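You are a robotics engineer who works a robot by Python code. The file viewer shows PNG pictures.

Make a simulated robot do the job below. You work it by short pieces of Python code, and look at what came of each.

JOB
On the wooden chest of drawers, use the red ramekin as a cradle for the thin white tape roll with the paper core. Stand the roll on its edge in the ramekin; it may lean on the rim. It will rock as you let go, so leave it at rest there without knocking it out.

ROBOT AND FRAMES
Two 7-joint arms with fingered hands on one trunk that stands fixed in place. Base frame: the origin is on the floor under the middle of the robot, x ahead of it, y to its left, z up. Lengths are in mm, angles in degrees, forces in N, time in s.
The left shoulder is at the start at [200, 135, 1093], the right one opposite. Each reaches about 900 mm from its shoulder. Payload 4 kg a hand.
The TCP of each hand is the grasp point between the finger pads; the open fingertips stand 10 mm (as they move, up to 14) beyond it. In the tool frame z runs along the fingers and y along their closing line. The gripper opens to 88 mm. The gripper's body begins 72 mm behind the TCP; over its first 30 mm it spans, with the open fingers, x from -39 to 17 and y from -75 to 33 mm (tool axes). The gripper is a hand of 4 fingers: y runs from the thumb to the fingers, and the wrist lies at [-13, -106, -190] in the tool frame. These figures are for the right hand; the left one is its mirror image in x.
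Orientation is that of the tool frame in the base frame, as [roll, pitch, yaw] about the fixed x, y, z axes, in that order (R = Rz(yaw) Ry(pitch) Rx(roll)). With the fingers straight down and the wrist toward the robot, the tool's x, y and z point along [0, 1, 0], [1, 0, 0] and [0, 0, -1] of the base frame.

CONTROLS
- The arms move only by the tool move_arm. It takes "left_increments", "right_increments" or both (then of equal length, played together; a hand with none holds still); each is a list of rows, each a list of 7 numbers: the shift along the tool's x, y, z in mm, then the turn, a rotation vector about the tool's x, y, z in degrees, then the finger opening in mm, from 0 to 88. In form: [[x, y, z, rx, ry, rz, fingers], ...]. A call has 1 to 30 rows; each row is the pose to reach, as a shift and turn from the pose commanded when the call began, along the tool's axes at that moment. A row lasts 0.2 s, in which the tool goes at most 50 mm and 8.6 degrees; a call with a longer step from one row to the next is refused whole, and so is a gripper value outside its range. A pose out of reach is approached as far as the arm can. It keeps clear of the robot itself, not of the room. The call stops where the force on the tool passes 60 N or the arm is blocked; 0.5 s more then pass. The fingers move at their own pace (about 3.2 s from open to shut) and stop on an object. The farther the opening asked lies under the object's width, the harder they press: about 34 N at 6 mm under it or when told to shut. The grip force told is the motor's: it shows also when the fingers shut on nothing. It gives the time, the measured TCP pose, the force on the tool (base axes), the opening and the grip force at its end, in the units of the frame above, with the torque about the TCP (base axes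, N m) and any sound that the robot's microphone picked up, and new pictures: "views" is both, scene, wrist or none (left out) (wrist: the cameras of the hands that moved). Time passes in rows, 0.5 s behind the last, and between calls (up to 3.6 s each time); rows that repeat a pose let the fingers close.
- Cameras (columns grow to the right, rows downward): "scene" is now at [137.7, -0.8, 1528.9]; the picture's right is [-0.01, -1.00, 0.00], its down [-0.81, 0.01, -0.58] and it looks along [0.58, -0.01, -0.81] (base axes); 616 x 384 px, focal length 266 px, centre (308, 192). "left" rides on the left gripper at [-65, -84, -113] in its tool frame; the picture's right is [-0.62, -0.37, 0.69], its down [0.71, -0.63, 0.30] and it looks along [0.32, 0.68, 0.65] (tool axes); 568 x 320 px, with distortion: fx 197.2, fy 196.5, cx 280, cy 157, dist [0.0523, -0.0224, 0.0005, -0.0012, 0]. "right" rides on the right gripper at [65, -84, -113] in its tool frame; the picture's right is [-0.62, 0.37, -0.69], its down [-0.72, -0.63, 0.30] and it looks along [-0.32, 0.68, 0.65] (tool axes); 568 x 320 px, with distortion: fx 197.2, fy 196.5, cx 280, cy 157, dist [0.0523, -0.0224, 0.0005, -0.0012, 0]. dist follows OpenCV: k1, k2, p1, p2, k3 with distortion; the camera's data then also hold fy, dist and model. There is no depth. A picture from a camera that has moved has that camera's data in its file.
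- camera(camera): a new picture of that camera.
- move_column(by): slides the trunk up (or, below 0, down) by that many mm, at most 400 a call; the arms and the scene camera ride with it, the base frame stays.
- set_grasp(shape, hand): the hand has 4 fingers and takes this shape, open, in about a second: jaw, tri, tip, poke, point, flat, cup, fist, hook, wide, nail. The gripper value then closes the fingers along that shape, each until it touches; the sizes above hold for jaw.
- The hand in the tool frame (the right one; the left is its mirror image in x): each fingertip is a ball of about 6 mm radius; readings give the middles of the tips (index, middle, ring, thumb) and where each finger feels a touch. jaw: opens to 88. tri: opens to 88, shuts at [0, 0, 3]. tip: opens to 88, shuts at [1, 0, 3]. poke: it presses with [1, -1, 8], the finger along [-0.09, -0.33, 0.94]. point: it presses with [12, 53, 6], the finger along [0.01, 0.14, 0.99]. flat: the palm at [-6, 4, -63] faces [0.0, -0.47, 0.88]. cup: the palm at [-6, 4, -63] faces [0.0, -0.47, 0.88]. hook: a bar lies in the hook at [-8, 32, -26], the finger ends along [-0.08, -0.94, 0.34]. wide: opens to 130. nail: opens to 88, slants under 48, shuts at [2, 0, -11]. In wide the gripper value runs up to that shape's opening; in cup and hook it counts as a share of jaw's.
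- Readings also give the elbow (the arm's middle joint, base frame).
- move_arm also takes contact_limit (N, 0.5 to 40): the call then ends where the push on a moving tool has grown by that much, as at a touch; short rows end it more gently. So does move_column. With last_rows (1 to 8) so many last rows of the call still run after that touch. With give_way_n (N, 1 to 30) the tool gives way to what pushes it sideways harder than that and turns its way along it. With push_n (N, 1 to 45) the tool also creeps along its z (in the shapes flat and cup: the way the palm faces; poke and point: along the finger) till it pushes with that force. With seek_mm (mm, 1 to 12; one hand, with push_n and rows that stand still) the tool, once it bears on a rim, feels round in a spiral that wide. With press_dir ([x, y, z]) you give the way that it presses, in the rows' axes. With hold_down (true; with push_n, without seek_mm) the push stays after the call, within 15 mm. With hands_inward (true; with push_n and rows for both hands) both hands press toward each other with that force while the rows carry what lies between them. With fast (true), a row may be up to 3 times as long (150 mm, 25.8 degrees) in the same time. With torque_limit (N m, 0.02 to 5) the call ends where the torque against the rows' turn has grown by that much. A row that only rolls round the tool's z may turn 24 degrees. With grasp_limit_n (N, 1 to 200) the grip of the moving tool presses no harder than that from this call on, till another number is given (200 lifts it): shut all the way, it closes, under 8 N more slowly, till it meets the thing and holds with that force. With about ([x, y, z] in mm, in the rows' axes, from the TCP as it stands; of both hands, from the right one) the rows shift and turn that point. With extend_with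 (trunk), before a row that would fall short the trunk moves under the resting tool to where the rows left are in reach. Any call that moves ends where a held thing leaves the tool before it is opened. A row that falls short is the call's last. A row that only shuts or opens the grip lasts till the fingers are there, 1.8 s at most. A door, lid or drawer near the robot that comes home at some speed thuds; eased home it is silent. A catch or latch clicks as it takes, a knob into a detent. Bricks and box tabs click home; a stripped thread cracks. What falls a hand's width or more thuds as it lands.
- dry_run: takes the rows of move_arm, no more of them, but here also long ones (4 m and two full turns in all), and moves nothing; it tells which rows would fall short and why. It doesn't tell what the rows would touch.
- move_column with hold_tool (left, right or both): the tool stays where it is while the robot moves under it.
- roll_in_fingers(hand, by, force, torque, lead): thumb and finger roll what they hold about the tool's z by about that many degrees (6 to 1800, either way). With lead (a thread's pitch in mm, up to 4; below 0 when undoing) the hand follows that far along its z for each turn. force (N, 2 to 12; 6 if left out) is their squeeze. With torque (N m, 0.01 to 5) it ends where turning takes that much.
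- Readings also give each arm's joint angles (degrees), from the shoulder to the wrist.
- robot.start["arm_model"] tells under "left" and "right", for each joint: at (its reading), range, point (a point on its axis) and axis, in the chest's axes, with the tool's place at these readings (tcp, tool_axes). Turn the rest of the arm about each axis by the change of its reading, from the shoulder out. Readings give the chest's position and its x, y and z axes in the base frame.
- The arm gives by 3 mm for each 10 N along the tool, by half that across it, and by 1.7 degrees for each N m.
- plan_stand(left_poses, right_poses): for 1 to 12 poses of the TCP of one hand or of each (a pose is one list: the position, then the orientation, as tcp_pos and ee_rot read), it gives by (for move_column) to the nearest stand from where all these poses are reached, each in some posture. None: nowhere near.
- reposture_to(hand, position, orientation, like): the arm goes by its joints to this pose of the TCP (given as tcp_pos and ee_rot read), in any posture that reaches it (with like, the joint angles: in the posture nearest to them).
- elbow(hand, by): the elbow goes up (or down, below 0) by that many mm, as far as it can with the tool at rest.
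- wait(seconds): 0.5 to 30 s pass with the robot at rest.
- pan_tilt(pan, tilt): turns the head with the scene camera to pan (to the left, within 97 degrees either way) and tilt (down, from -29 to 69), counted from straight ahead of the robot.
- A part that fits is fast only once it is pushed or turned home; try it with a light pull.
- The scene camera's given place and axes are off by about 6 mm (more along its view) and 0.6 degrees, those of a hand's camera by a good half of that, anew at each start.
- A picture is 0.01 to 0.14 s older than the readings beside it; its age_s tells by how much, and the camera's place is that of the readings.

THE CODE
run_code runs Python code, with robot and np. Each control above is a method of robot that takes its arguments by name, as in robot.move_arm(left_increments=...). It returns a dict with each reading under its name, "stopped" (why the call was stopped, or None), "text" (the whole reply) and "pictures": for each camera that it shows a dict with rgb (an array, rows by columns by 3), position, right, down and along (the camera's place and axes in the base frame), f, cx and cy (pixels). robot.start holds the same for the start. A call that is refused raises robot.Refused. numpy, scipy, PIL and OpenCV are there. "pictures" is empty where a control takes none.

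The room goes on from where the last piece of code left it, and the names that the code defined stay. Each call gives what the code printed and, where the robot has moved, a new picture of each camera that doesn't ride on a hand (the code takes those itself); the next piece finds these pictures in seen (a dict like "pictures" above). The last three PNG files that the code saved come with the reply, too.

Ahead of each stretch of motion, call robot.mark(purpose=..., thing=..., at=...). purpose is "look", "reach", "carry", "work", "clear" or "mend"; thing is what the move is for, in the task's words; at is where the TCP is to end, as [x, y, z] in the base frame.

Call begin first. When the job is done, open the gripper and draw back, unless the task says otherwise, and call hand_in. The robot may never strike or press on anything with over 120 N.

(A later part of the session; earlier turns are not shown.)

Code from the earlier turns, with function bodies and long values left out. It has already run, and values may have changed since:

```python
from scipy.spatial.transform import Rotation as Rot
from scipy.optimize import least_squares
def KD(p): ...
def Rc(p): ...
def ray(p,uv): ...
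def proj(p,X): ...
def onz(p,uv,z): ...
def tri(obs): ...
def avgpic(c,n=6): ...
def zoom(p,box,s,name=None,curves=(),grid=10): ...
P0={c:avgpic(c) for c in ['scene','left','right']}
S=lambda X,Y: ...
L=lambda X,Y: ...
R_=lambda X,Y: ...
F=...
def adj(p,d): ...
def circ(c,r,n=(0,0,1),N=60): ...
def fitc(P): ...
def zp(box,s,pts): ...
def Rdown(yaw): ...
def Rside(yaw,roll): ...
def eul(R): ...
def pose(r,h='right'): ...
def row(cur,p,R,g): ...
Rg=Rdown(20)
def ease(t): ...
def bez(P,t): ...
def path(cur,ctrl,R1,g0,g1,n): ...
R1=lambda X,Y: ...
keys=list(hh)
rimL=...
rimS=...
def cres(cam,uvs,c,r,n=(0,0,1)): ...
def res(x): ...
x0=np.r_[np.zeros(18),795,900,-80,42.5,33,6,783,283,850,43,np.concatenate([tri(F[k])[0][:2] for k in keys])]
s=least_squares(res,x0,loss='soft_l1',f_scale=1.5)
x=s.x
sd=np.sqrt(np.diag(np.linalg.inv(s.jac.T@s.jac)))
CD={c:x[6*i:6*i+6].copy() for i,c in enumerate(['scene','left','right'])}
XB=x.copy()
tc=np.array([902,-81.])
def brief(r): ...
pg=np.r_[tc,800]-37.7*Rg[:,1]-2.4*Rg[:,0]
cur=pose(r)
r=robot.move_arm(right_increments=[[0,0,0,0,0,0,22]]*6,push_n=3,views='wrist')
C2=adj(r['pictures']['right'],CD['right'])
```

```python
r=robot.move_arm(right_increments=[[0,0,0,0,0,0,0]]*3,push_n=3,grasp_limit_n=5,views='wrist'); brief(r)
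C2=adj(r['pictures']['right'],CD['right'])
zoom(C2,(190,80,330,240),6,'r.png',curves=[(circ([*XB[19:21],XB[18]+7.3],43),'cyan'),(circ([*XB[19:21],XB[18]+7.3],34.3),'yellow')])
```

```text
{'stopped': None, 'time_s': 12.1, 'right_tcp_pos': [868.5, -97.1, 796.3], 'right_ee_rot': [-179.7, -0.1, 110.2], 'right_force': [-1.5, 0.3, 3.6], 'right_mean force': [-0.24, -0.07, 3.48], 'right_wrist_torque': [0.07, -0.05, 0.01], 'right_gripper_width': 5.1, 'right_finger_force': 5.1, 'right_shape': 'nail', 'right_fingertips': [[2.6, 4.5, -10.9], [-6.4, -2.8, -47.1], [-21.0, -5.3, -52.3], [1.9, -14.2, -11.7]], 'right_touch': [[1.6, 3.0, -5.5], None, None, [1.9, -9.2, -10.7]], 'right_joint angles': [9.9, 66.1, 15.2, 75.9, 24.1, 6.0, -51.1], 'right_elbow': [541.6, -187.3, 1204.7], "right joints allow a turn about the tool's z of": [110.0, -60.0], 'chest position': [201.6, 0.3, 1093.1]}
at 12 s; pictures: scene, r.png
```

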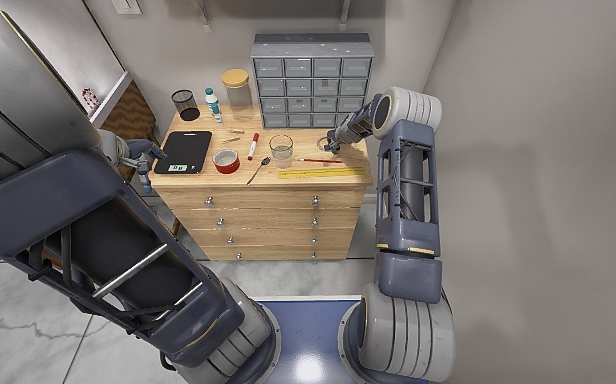

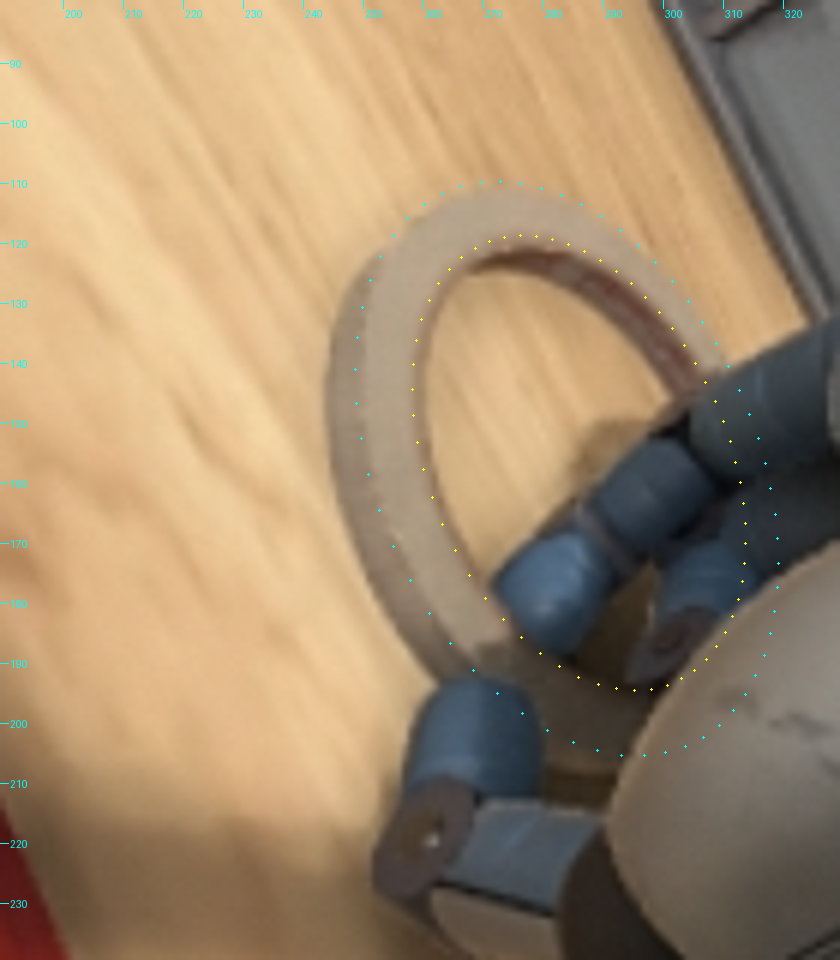

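```python
robot.mark(purpose='carry',thing='thin white tape roll',at=[792.,290.,895.])
r=robot.move_arm(right_increments=[[0,0,-z,0,0,0,0] for z in (4,10,18,26,34,42,50)],views='wrist'); brief(r)
r3=r;P3={c:avgpic(c) for c in ['scene','right']}
C3=adj(P3['right'],CD['right'])
zoom(C3,(190,80,330,240),7,'r.png')
zoom(P3['scene'],(290,100,370,180),10,'s.png')
```

```text
{'stopped': None, 'time_s': 13.8, 'right_tcp_pos': [867.0, -96.8, 842.5], 'right_ee_rot': [-179.6, -0.1, 110.1], 'right_force': [-0.1, -0.2, -0.6], 'right_wrist_torque': [-0.02, 0.01, 0.0], 'right_gripper_width': 5.2, 'right_finger_force': 2.7, 'right_shape': 'nail', 'right_fingertips': [[3.8, 6.0, -10.4], [-6.6, -2.8, -45.2], [-21.0, -5.3, -52.3], [1.5, -11.8, -12.2]], 'right_touch': [[2.4, 0.6, -9.2], None, None, [1.2, -7.9, -10.0]], 'right_joint angles': [8.6, 60.0, 12.7, 78.2, 24.5, 9.6, -48.4], 'right_elbow': [530.9, -178.9, 1241.7], "right joints allow a turn about the tool's z of": [110.0, -60.0], 'chest position': [201.7, 0.2, 1093.0]}
at 14 s; pictures: scene, r.png, s.png
```

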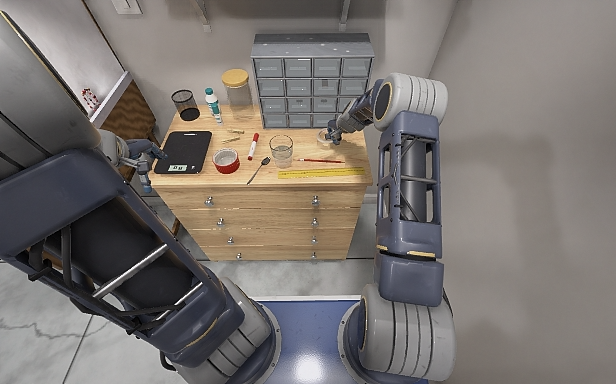

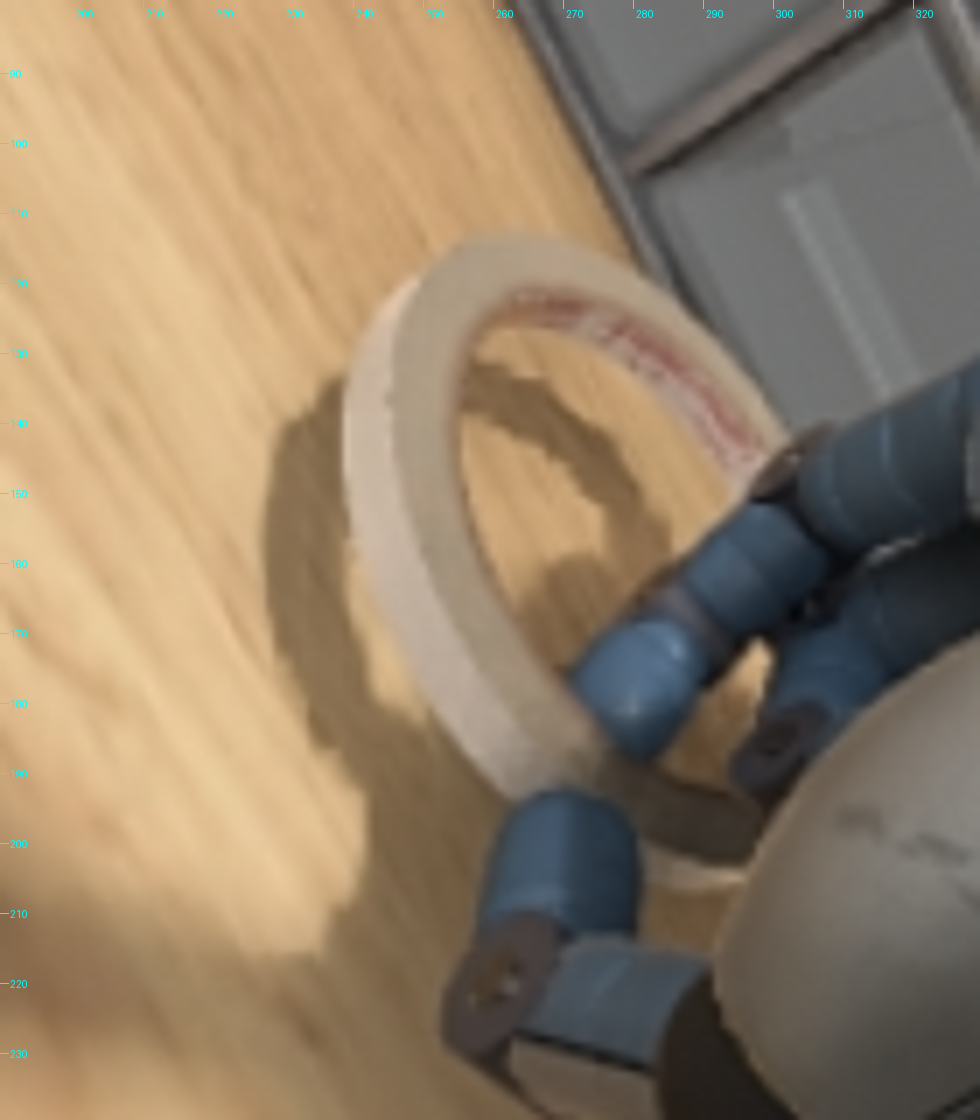

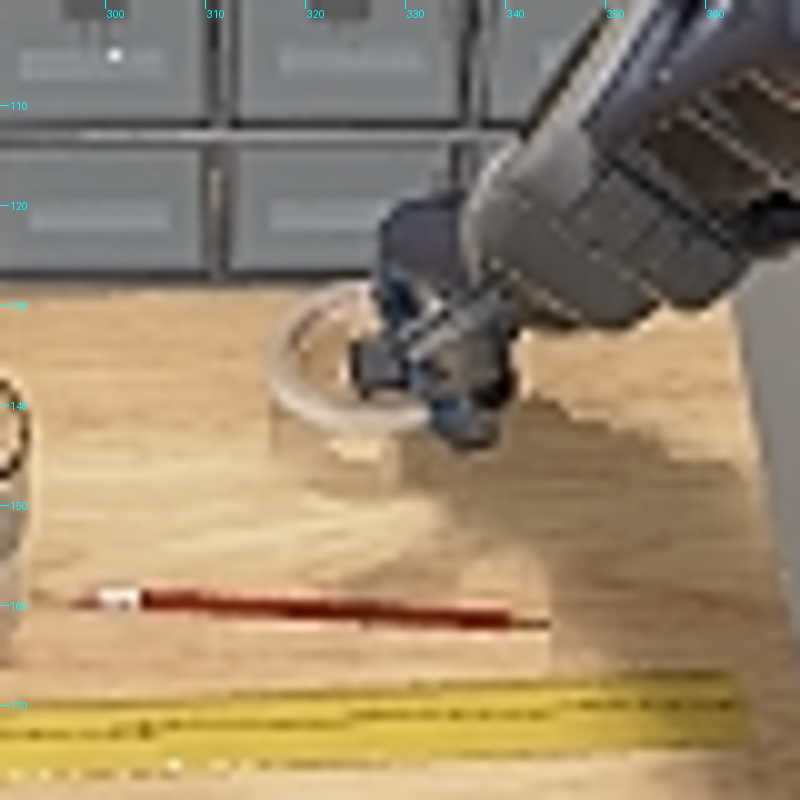

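```python
RO,RI,H=42.7,34.0,7.4
def fitring(cam,po,sets,x0=(2,35,-5,0,0),extra=None,anchor=None):
    p,R=po
    def geo(x):
        n=Rot.from_rotvec([x[3],x[4],0],degrees=True).apply([0,0,1]); return p+R@x[:3],R@n,n
    def f(x):
        c,n,nt=geo(x); o=[]
        for cm,uv,rad,side in sets: o+=list(cres(cm,uv,c+n*side*H/2,rad,n))
        if anchor is not None:
            d=np.array(anchor)-x[:3]; o+=[(d@nt)/2,(np.linalg.norm(d)-(RO+RI)/2)/2]
        return np.array(o)
    s=least_squares(f,np.array(x0,float),loss='soft_l1'); c,n,nt=geo(s.x)
    print('tool',s.x,nt,'rms',np.sqrt((s.fun**2).mean()),'sd',.5*np.sqrt(np.diag(np.linalg.inv(s.jac.T@s.jac))),'base',c,n)
    return s.x[:3],nt,c,n
def ringcv(c,n): return [(circ(c-n*H/2,RO,n),'cyan'),(circ(c-n*H/2,RI,n),'yellow'),(circ(c+n*H/2,RO,n),'blue'),(circ(c+n*H/2,RI,n),'lime')]
B=(190,80)
o3=zp(B,7,[(392,400),(400,320),(440,255),(510,228),(600,247),(690,310),(770,405),(402,500),(435,600),(490,700),(700,858),(740,864)])
i3=zp(B,7,[(458,420),(466,345),(495,300),(545,283),(620,305),(700,365),(755,435),(470,510),(505,600),(560,675),(690,780),(735,790)])
b3=zp(B,7,[(342,430),(355,350),(352,530),(385,630),(440,720),(500,790),(690,888),(735,888)])
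ib3=zp(B,7,[(520,322),(580,340),(650,390),(720,470)])
ct,nt,c,n=fitring(C3,pose(r3),[(C3,o3,RO,-1),(C3,i3,RI,-1),(C3,b3,RO,1),(C3,ib3,RI,1)],anchor=[1.8,-3.6,-9.6])
zoom(C3,(190,80,330,240),7,'r.png',curves=ringcv(c,n))
zoom(adj(P3['scene'],CD['scene']),(290,100,370,180),10,'s.png',curves=ringcv(c,n)[:2])
```

```text
tool [ 7.55 35.16 -4.27  8.18 -2.04] [-0.04 -0.14  0.99] rms 0.5696497624785277 sd [0.21 0.42 0.47 0.3  0.49] base [897.45 -77.63 846.54] [-0.13 -0.08 -0.99]
at 14 s; pictures: r.png, s.png
```

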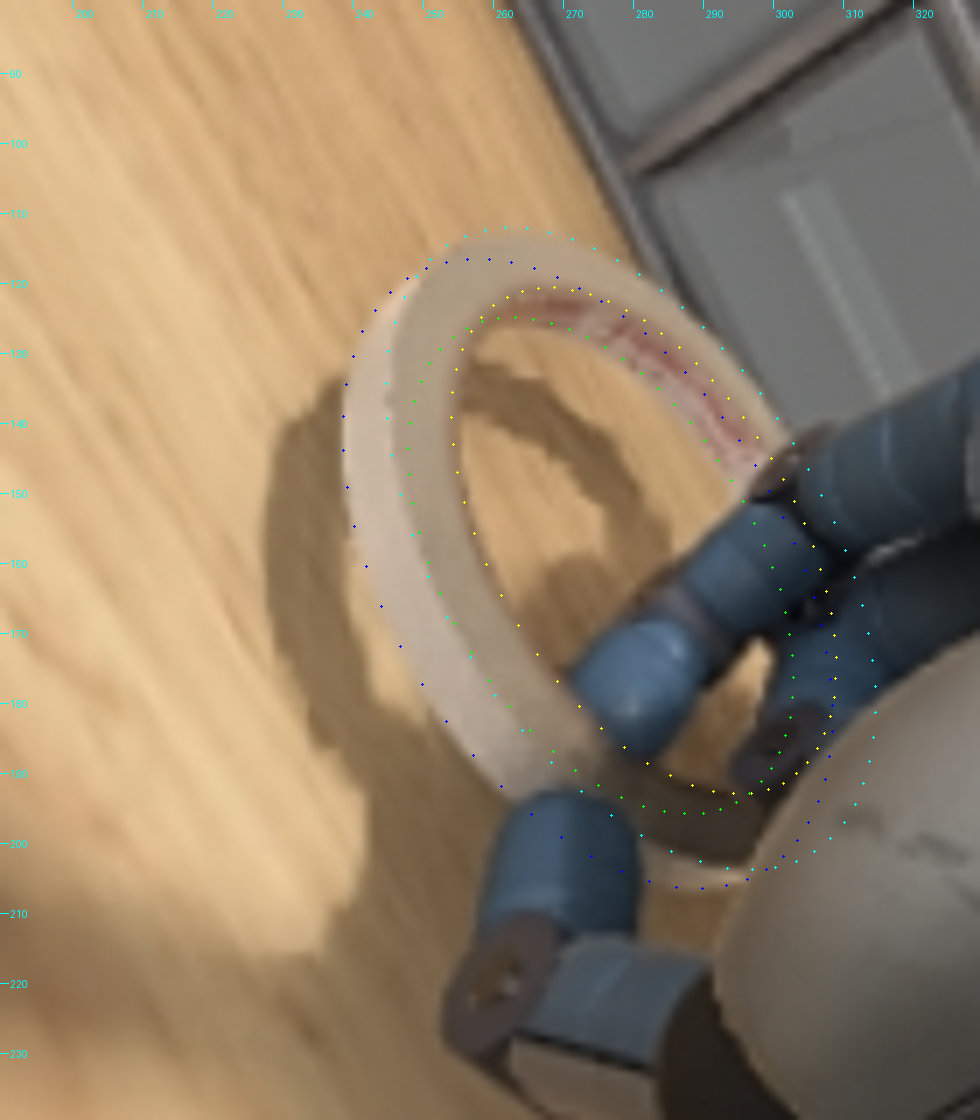

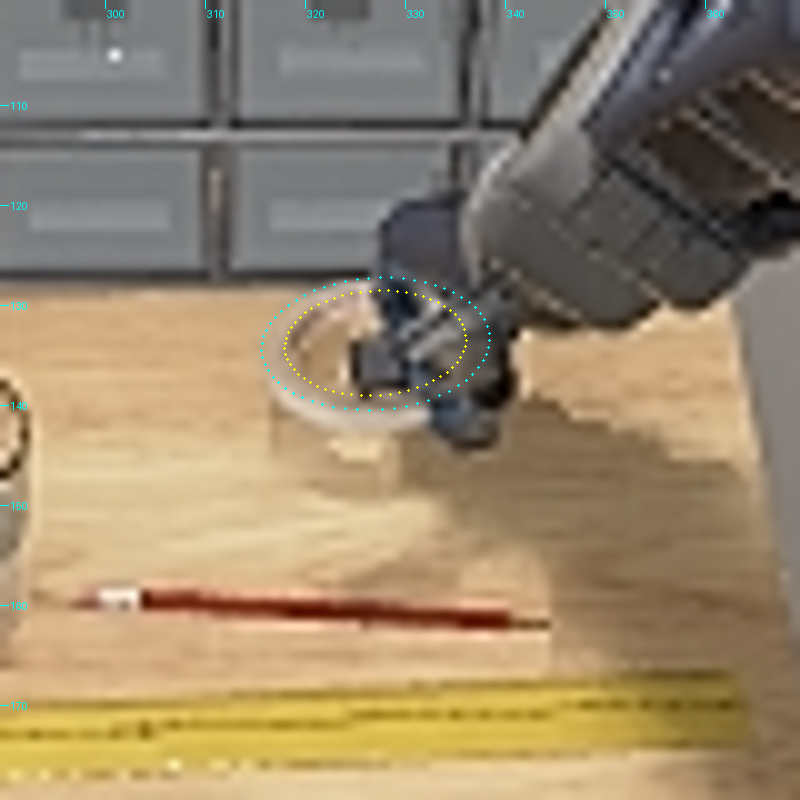

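```python
pin=np.array([1.8,-3.6,-9.6]); rc=XB[24:26].copy()
def Rplace(yaw,ct,nt,off=0):
    d=ct-pin; d-=nt*(d@nt); d/=np.linalg.norm(d)
    A=np.c_[np.cross(d,nt),d,nt]
    return Rside(yaw,180-off)@A.T
def trap(t,a=.22):
    v=1/(1-a)
    return v*t*t/(2*a) if t<a else (1-v*(1-t)**2/(2*a) if t>1-a else v*(t-a/2))
cur=pose(r)
Rf=Rplace(45,ct,nt,5); pf=np.r_[rc,908]-Rf@ct
rv=Rot.from_matrix(cur[1].T@Rf).as_rotvec(degrees=True); print(rv,np.linalg.norm(rv),pf,eul(Rf))
rows=[]
for i in range(1,31):
    t=trap(i/30); p=bez([cur[0],cur[0]+[-45,0,230],pf+[0,-70,130],pf],t); Rr=cur[1]@Rot.from_rotvec(rv*t,degrees=True).as_matrix()
    rows.append(row(cur,p,Rr,0))
    ring=circ(p+Rr@ct,43,Rr@nt)
    if i%2==0: print(i,p.round(),'ring low',ring[:,2].min().round(),'xmax',ring[:,0].max().round(),'wrist',(p+Rr@[-13,-106,-190]).round(),'cam',(p+Rr@[65,-84,-113]).round())
print(np.linalg.norm(np.diff(np.array(rows)[:,:3],axis=0),axis=1).max())
print(robot.dry_run(right_increments=rows)['text'])
```

```text
[ 24.95 106.22 123.5 ] 164.79536868864275 [795.39 301.05 942.55] [-98.31   3.34 -47.03]
2 [865. -97. 851.] ring low 849.0 xmax 939.0 wrist [ 773. -146. 1042.] cam [767. -64. 967.]
4 [860. -94. 876.] ring low 872.0 xmax 935.0 wrist [ 771. -148. 1068.] cam [770. -61. 998.]
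6 [852. -84. 914.] ring low 904.0 xmax 928.0 wrist [ 768. -146. 1105.] cam [ 775.  -52. 1044.]
8 [842. -62. 954.] ring low 936.0 xmax 919.0 wrist [ 763. -134. 1144.] cam [ 782.  -35. 1095.]
10 [833. -30. 986.] ring low 959.0 xmax 910.0 wrist [ 756. -112. 1172.] cam [ 790.  -13. 1134.]
12 [ 825.    9. 1009.] ring low 973.0 xmax 901.0 wrist [ 748.  -84. 1190.] cam [ 797.   12. 1161.]
14 [ 818.   53. 1023.] ring low 978.0 xmax 891.0 wrist [ 738.  -50. 1199.] cam [ 803.   39. 1177.]
16 [ 811.   99. 1030.] ring low 976.0 xmax 882.0 wrist [ 728.  -12. 1198.] cam [ 806.   67. 1181.]
18 [ 806.  146. 1028.] ring low 968.0 xmax 871.0 wrist [ 716.   29. 1189.] cam [ 806.   94. 1174.]
20 [ 802.  191. 1020.] ring low 953.0 xmax 860.0 wrist [ 704.   71. 1173.] cam [ 803.  120. 1157.]
22 [ 799.  232. 1004.] ring low 933.0 xmax 849.0 wrist [ 691.  111. 1150.] cam [ 797.  143. 1131.]
24 [796. 267. 983.] ring low 908.0 xmax 838.0 wrist [ 680.  147. 1122.] cam [ 787.  162. 1097.]
26 [796. 288. 962.] ring low 885.0 xmax 829.0 wrist [ 671.  171. 1097.] cam [ 779.  174. 1066.]
28 [795. 298. 948.] ring low 870.0 xmax 824.0 wrist [ 667.  183. 1081.] cam [ 773.  180. 1045.]
30 [795. 301. 943.] ring low 865.0 xmax 823.0 wrist [ 665.  187. 1075.] cam [ 771.  181. 1038.]
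23.75508948473084
every row is in reach
right fingertips at the last pose, as now bent (base frame): [[792.0, 291.0, 939.0], [761.0, 276.0, 953.0], [746.0, 281.0, 957.0], [792.0, 292.0, 958.0]]
at 14 s; pictures: scene
```

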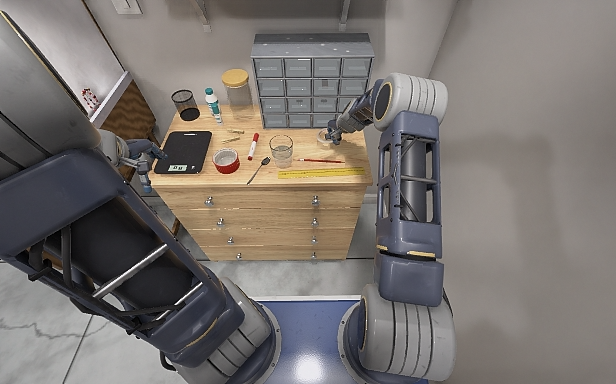

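```python
r=robot.move_arm(right_increments=rows,views='wrist'); brief(r)
r4=r;P4={c:avgpic(c) for c in ['scene','right','left']}
C4={c:adj(P4[c],CD[c]) for c in P4}
p,R=pose(r4); c=p+R@ct; n=R@nt
cv=ringcv(c,n)+[(circ(XB[24:27],XB[27]),'magenta')]
zoom(C4['right'],(150,50,370,230),6,'r.png',curves=cv)
zoom(C4['left'],(270,40,380,140),10,'l.png',curves=cv)
zoom(C4['scene'],(180,110,270,185),12,'s.png',curves=cv)
```

```text
{'stopped': None, 'time_s': 20.3, 'right_tcp_pos': [797.5, 301.6, 943.8], 'right_ee_rot': [-97.9, 3.3, -47.0], 'right_force': [-1.3, -0.7, -0.3], 'right_wrist_torque': [-0.03, 0.02, -0.02], 'right_gripper_width': 5.1, 'right_finger_force': 4.5, 'right_shape': 'nail', 'right_fingertips': [[3.0, 5.2, -10.7], [-8.1, -4.1, -45.9], [-21.3, -4.4, -53.3], [2.6, -14.6, -11.6]], 'right_touch': [[1.6, 1.4, -8.4], None, None, [2.6, -9.7, -10.3]], 'right_joint angles': [-36.0, 53.9, -2.2, 80.8, 87.1, 9.3, 90.7], 'right_elbow': [458.1, 45.7, 1276.0], "right joints allow a turn about the tool's z of": [270.0, -40.0], 'chest position': [201.6, 0.6, 1092.7]}
at 20 s; pictures: scene, r.png, l.png, s.png
```

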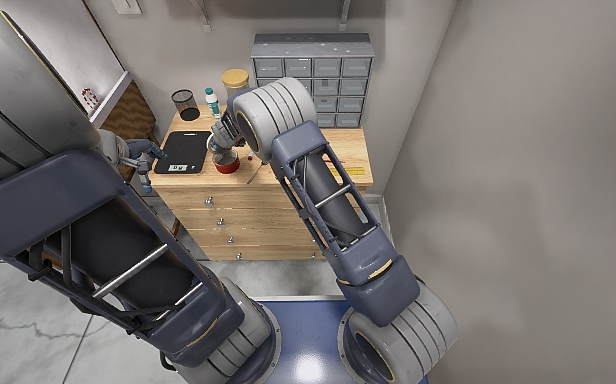

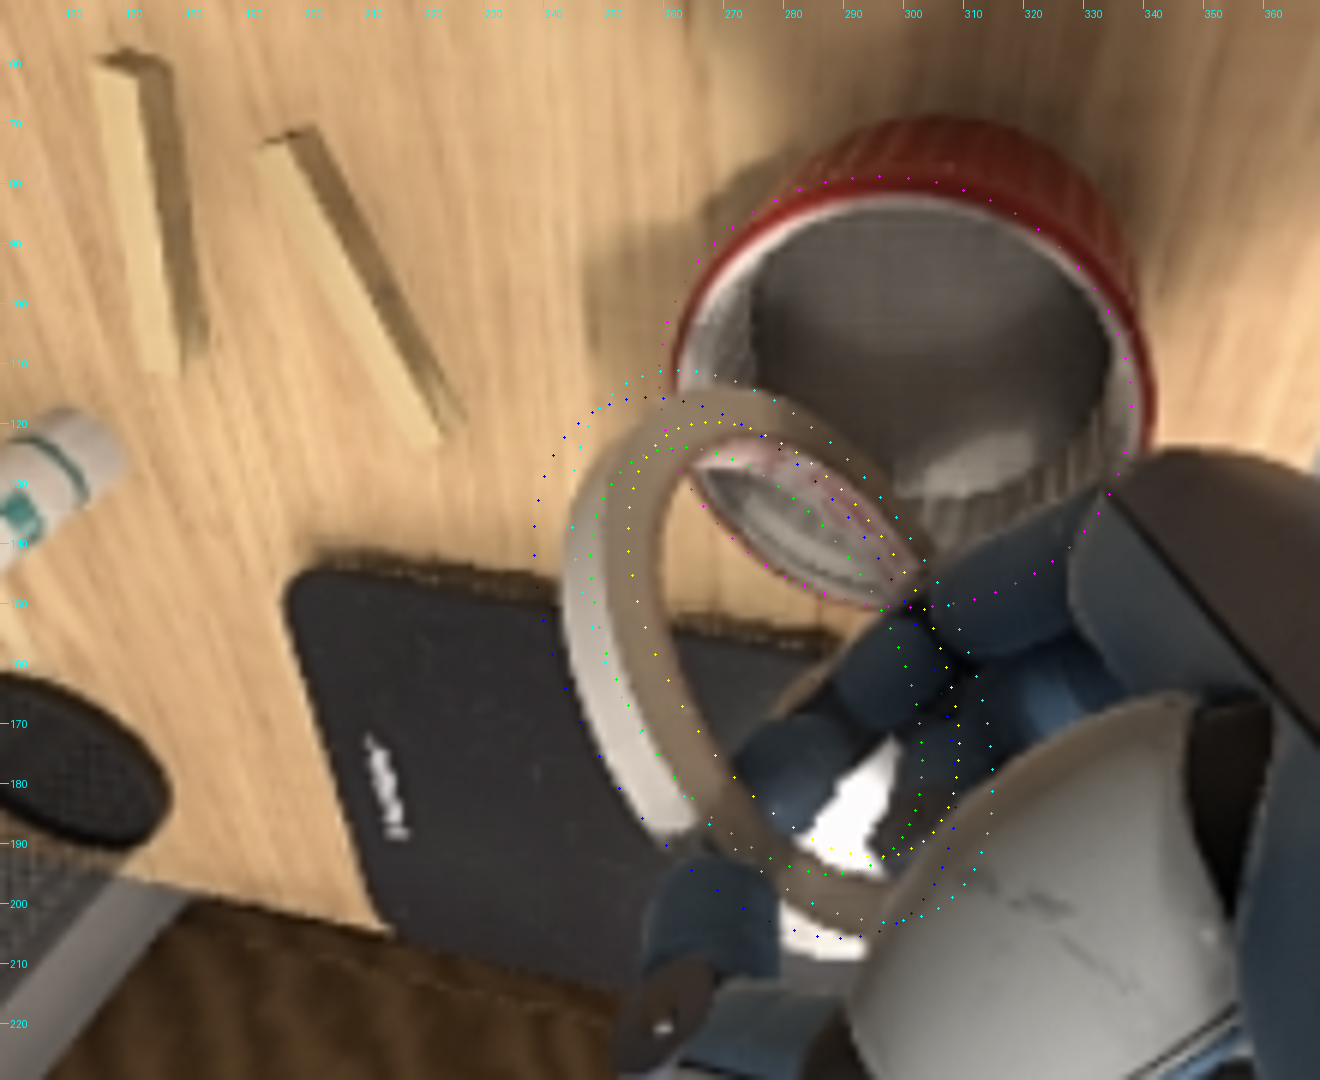

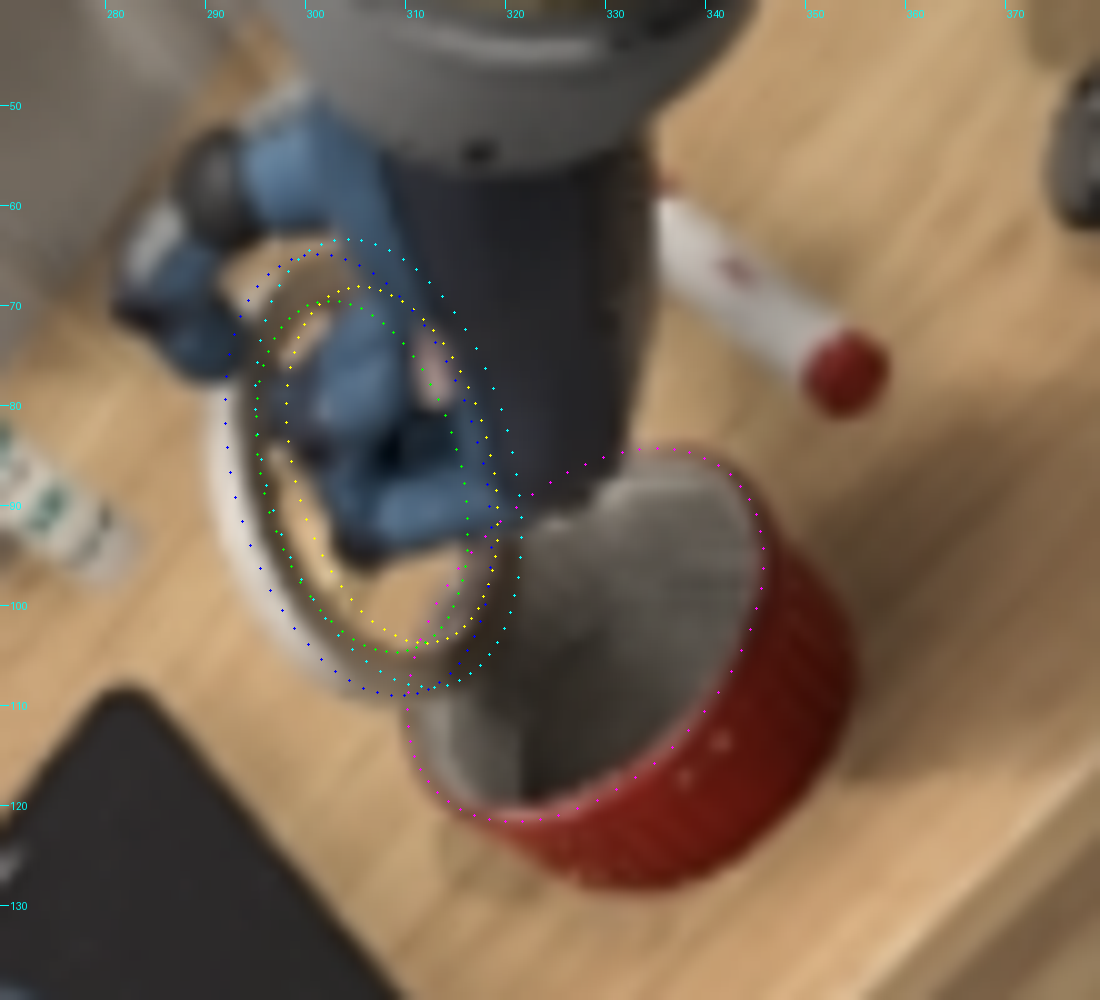

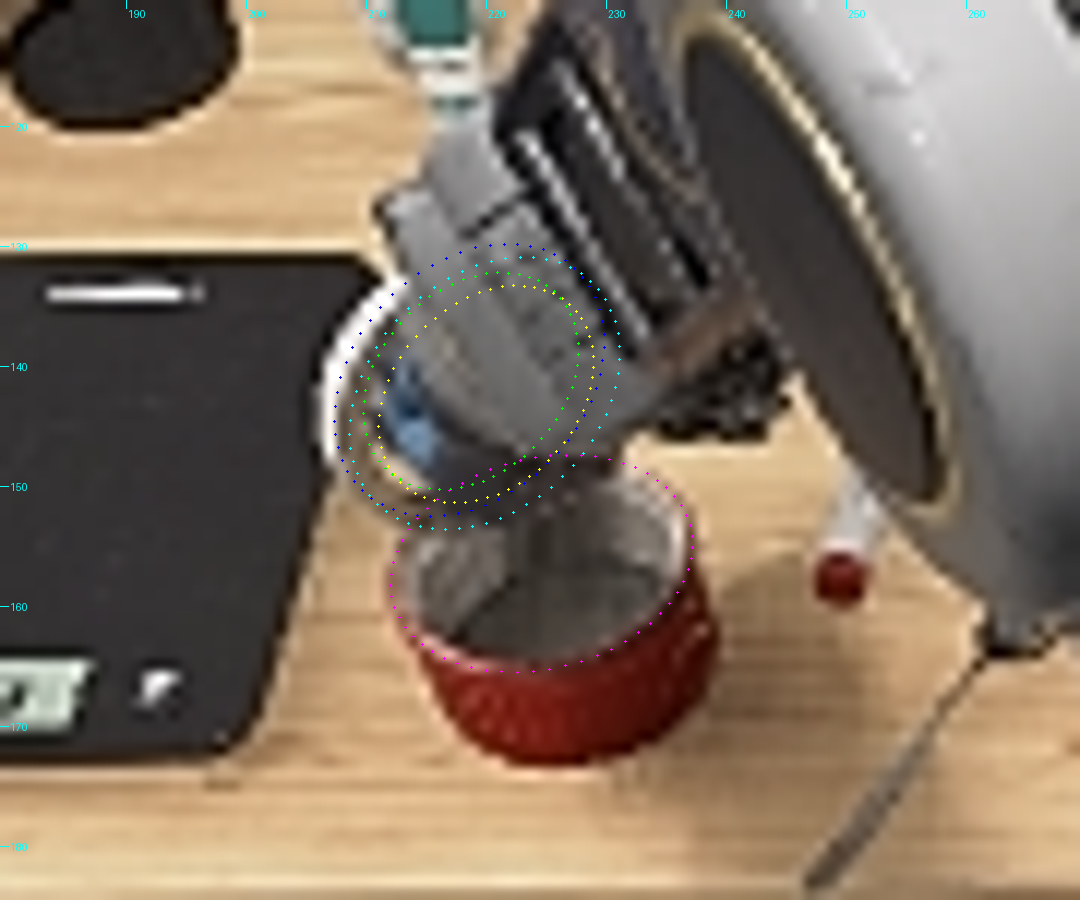

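```python
def gam(c,g=.7):
    q=dict(c); q['rgb']=(255*(c['rgb']/255.)**g).astype(np.uint8); return q
zoom(gam(C4['right']),(235,105,315,215),11,'r.png',grid=5)
zoom(gam(C4['right']),(252,62,350,158),12,'r2.png',grid=5)
zoom(gam(C4['left']),(278,55,360,132),14,'l.png',grid=5)
```

```text
at 20 s; pictures: r.png, r2.png, l.png
```

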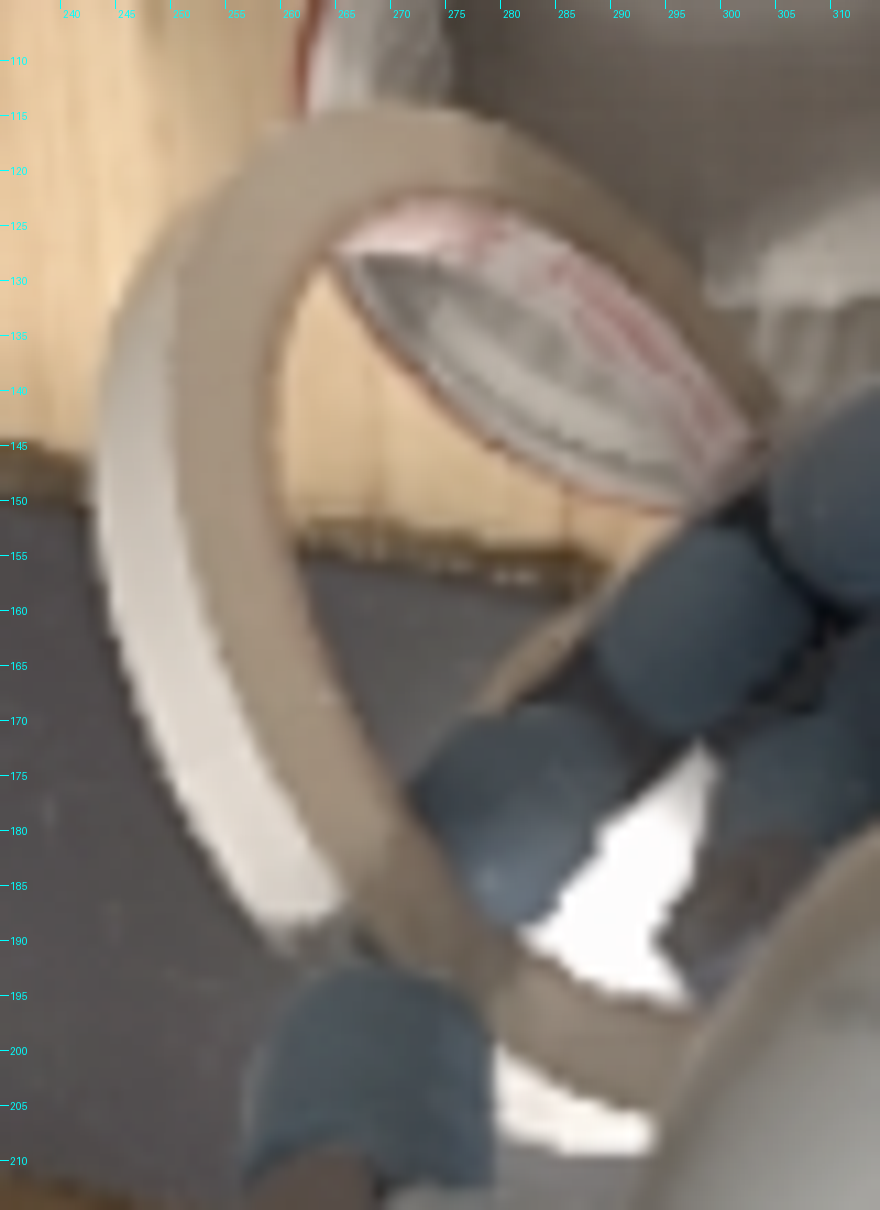

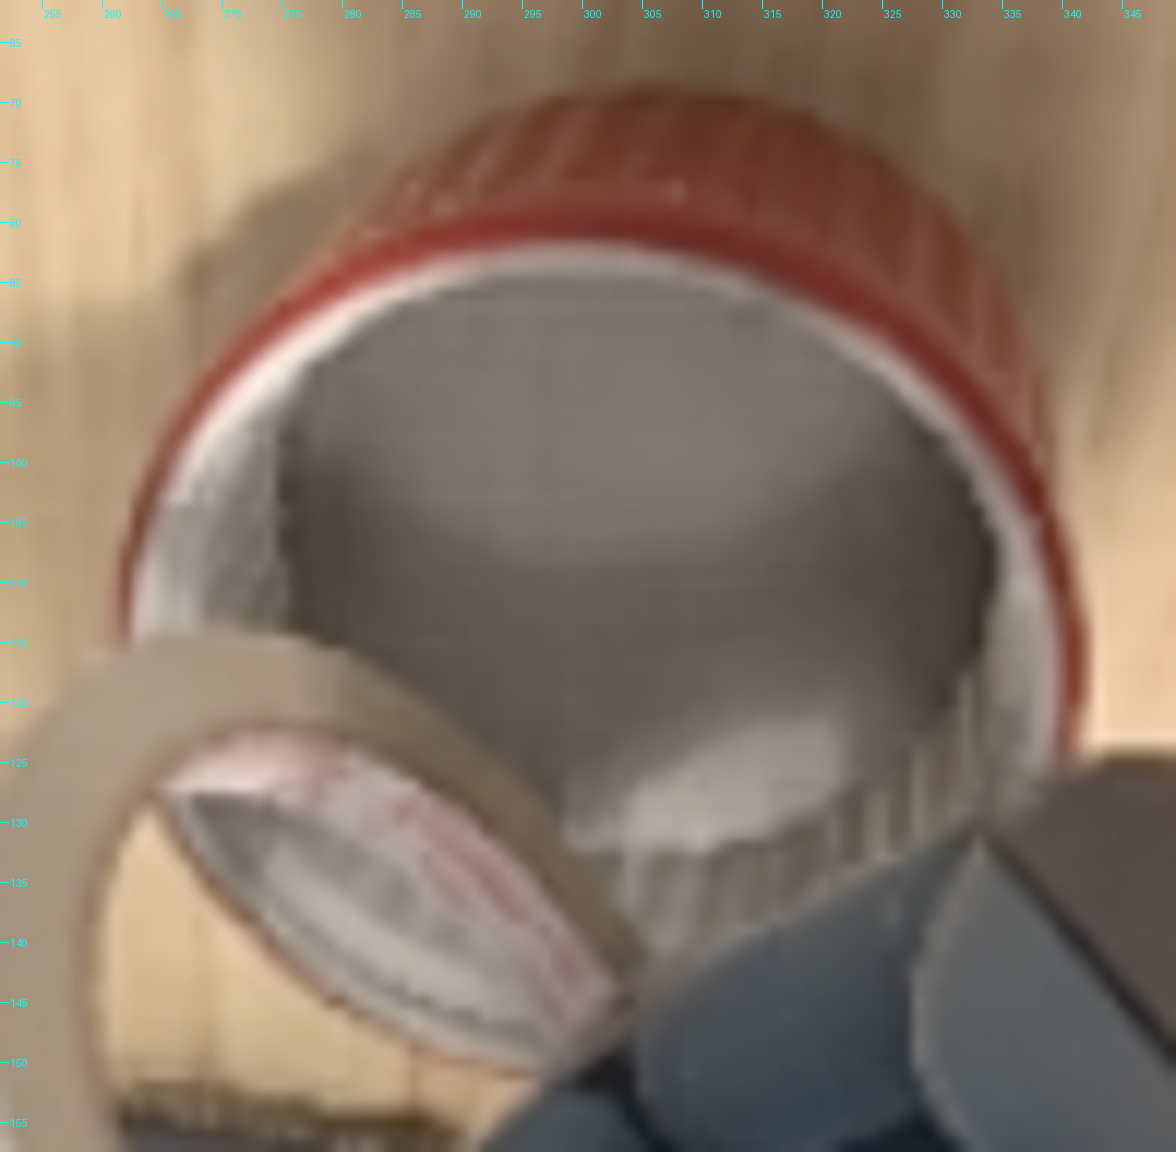

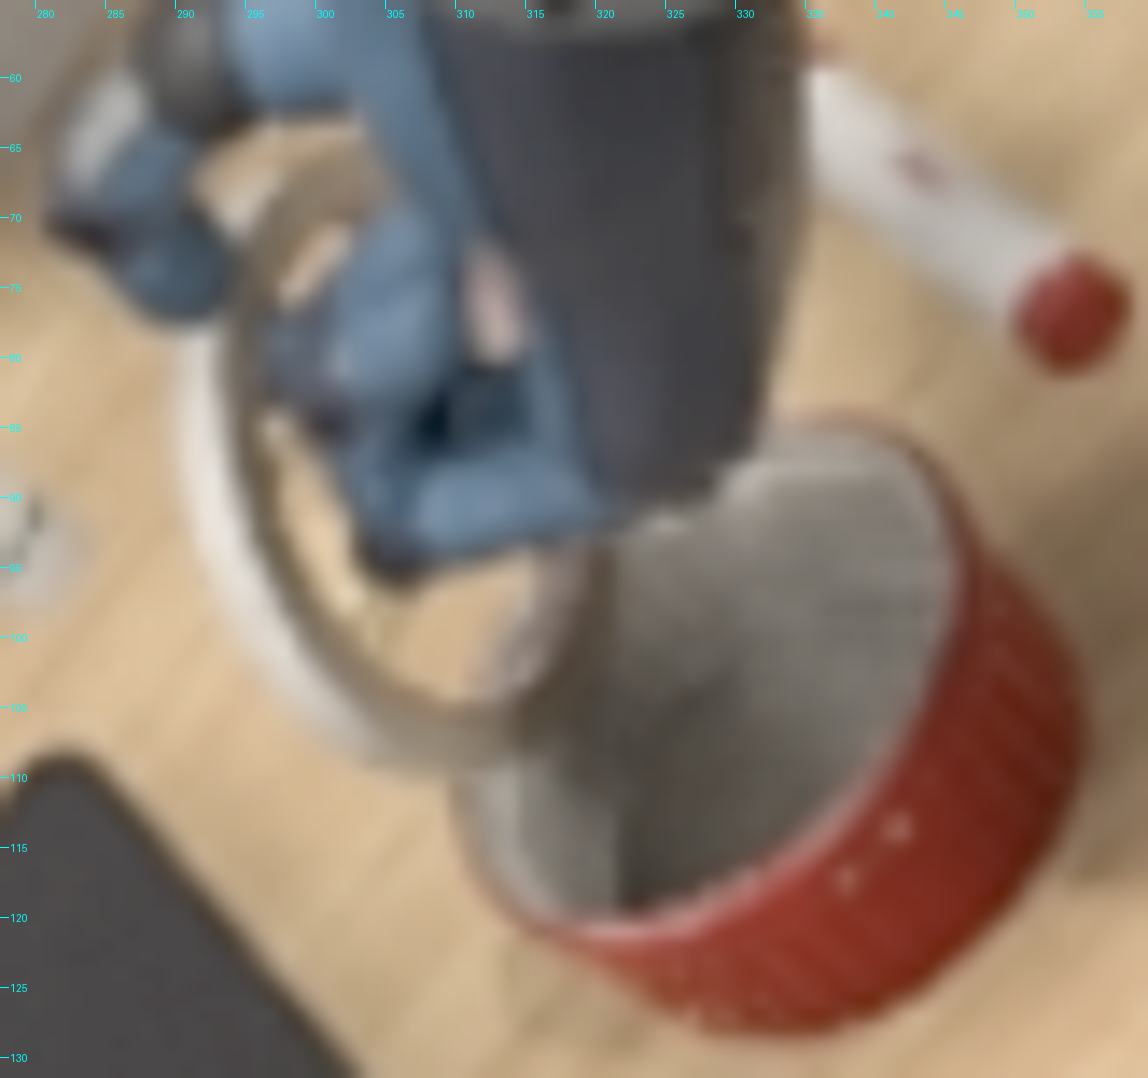

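```python
B=(235,105)
o4=zp(B,11,[(170,400),(178,280),(235,178),(305,120),(400,103),(500,122),(600,182),(700,285),(772,400),(185,550),(230,690),(290,815),(340,890),(505,1045),(570,1090),(645,1115)])
i4=zp(B,11,[(275,420),(290,305),(345,232),(430,198),(520,212),(610,275),(690,355),(752,430),(290,550),(340,680),(405,790),(530,935),(600,985),(680,1006)])
b4=zp(B,11,[(95,480),(105,360),(140,265),(110,620),(160,760),(240,910),(510,1140),(570,1155),(630,1157)])
ib4=zp(B,11,[(380,253),(460,263),(540,312),(620,388),(680,470)])
rim4=zp((252,62),12,[(132,610),(160,490),(230,378),(330,300),(450,255),(580,240),(720,260),(850,320),(960,412),(1030,520),(1062,650),(1055,740),(185,830),(260,925),(350,1000),(450,1050),(520,1066)])
step4=zp((252,62),12,[(268,860),(330,905),(400,950),(480,982),(195,610),(195,540),(1005,600)])
B=(278,55)
oL=zp(B,14,[(220,340),(228,460),(275,590),(345,700),(250,225),(310,158),(612,580),(590,690)])
bL=zp(B,14,[(175,380),(180,480),(215,610),(290,715),(370,770)])
iL=zp(B,14,[(265,425),(300,550),(365,655),(440,703),(520,690),(570,620),(280,295),(325,228)])
rimL4=zp(B,14,[(840,425),(910,455),(952,530),(955,620),(915,735),(840,830),(740,905),(630,940),(540,920),(480,865),(460,795)])
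def joint(x):
    cr=adj(P4['right'],x[:6]);cl=adj(P4['left'],x[6:12]);cl0=adj(P0['left'],x[6:12]);cs=adj(P0['scene'],x[12:18])
    p,R=pose(r4); ct=x[18:21]; nt=Rot.from_rotvec([x[21],x[22],0],degrees=True).apply([0,0,1]); c=p+R@ct;n=R@nt
    ro,ri,h=x[23:26]; m=x[26:29]; rr=x[29]
    o=list((x[:6]-CD['right'])/[1.5,1.5,2.5,.3,.3,.3])+list((x[6:12]-CD['left'])/[2,2,3,.3,.3,.3])+list((x[12:18]-CD['scene'])/[3,3,6,.3,.3,.3])
    for cm,uv,rad,side in [(cr,o4,ro,-1),(cr,i4,ri,-1),(cr,b4,ro,1),(cr,ib4,ri,1),(cl,oL,ro,-1),(cl,bL,ro,1),(cl,iL,ri,-1)]: o+=list(cres(cm,uv,c+n*side*h/2,rad,n)/.4)
    for cm,uv in [(cr,rim4),(cl,rimL4),(cl0,rimL),(cs,rimS)]: o+=list(cres(cm,uv,m,rr)/.4)
    d=np.array([2.2,-4.4,-9.6])-ct; o+=[(d@nt)/2,(np.linalg.norm(d)-(ro+ri)/2)/1.5,(ro-42.8)/.7]
    return np.array(o)
s=least_squares(joint,np.r_[CD['right'],CD['left'],CD['scene'],ct,8,-2,RO,RI,H,XB[24:28]],loss='soft_l1'); x=s.x; sd=np.sqrt(np.diag(np.linalg.inv(s.jac.T@s.jac)))
print(x[:18].reshape(3,6),s.cost,len(s.fun));print(x[18:]);print(sd[18:])
XJ=x.copy();p,R=pose(r4); ct=x[18:21]; nt=Rot.from_rotvec([x[21],x[22],0],degrees=True).apply([0,0,1]); c=p+R@ct;n=R@nt
RO,RI,H=x[23:26];print(c,n,x[26:29]-c)
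cr=adj(P4['right'],x[:6]);cl=adj(P4['left'],x[6:12]);cl0=adj(P0['left'],x[6:12])
stepL=zp((303,78),18,[(215,600),(235,480),(310,350),(420,255),(540,208),(650,207),(720,245),(235,705)])
s2=least_squares(lambda y:np.r_[cres(cr,step4,[*x[26:28],y[0]],y[1]),cres(cl0,stepL,[*x[26:28],y[0]],y[1])],[835,38]);print('step',s2.x,s2.fun)
flL=zp((303,78),18,[(338,700),(358,575),(430,460),(540,370),(660,325),(730,320)])
s3=least_squares(lambda y:cres(cl0,flL,[*x[26:28],y[0]],y[1]),[805,35]);print('floor',s3.x,s3.fun)
cv=ringcv(c,n)+[(circ(x[26:29],x[29]),'magenta'),(circ([*x[26:28],s2.x[0]],s2.x[1]),'red'),(circ([*x[26:28],s3.x[0]],s3.x[1]),'white')]
zoom(gam(cr),(230,60,350,215),8,'r.png',curves=cv);zoom(gam(cl),(278,55,360,132),12,'l.png',curves=cv)
```

```text
[[ 1.66  1.72 -4.37 -0.22 -0.19 -0.12]
 [-0.95  1.29  4.98  0.71  0.14 -0.31]
 [-2.8   1.24 -4.65 -0.45  0.28  0.15]] 26.918691356510188 141
[  2.8   34.49  -5.42   5.13  -0.61  42.92  33.95   8.6  788.67 290.92 844.16  43.25]
[1.62 1.38 1.54 0.37 0.5  0.34 0.3  0.25 1.62 1.75 1.87 0.32]
[790.7  294.07 910.28] [ 0.72  0.69 -0.05] [ -2.03  -3.14 -66.11]
step [837.57  38.95] [ 1.39  0.33  0.07 -0.2  -0.02  0.7  -0.26 -0.87 -0.46 -0.18 -0.25 -0.51 -0.45 -0.29 -0.62]
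floor [808.85  37.44] [-0.25  0.07  0.09 -0.02 -0.04  0.15]
at 20 s; pictures: r.png, l.png
```

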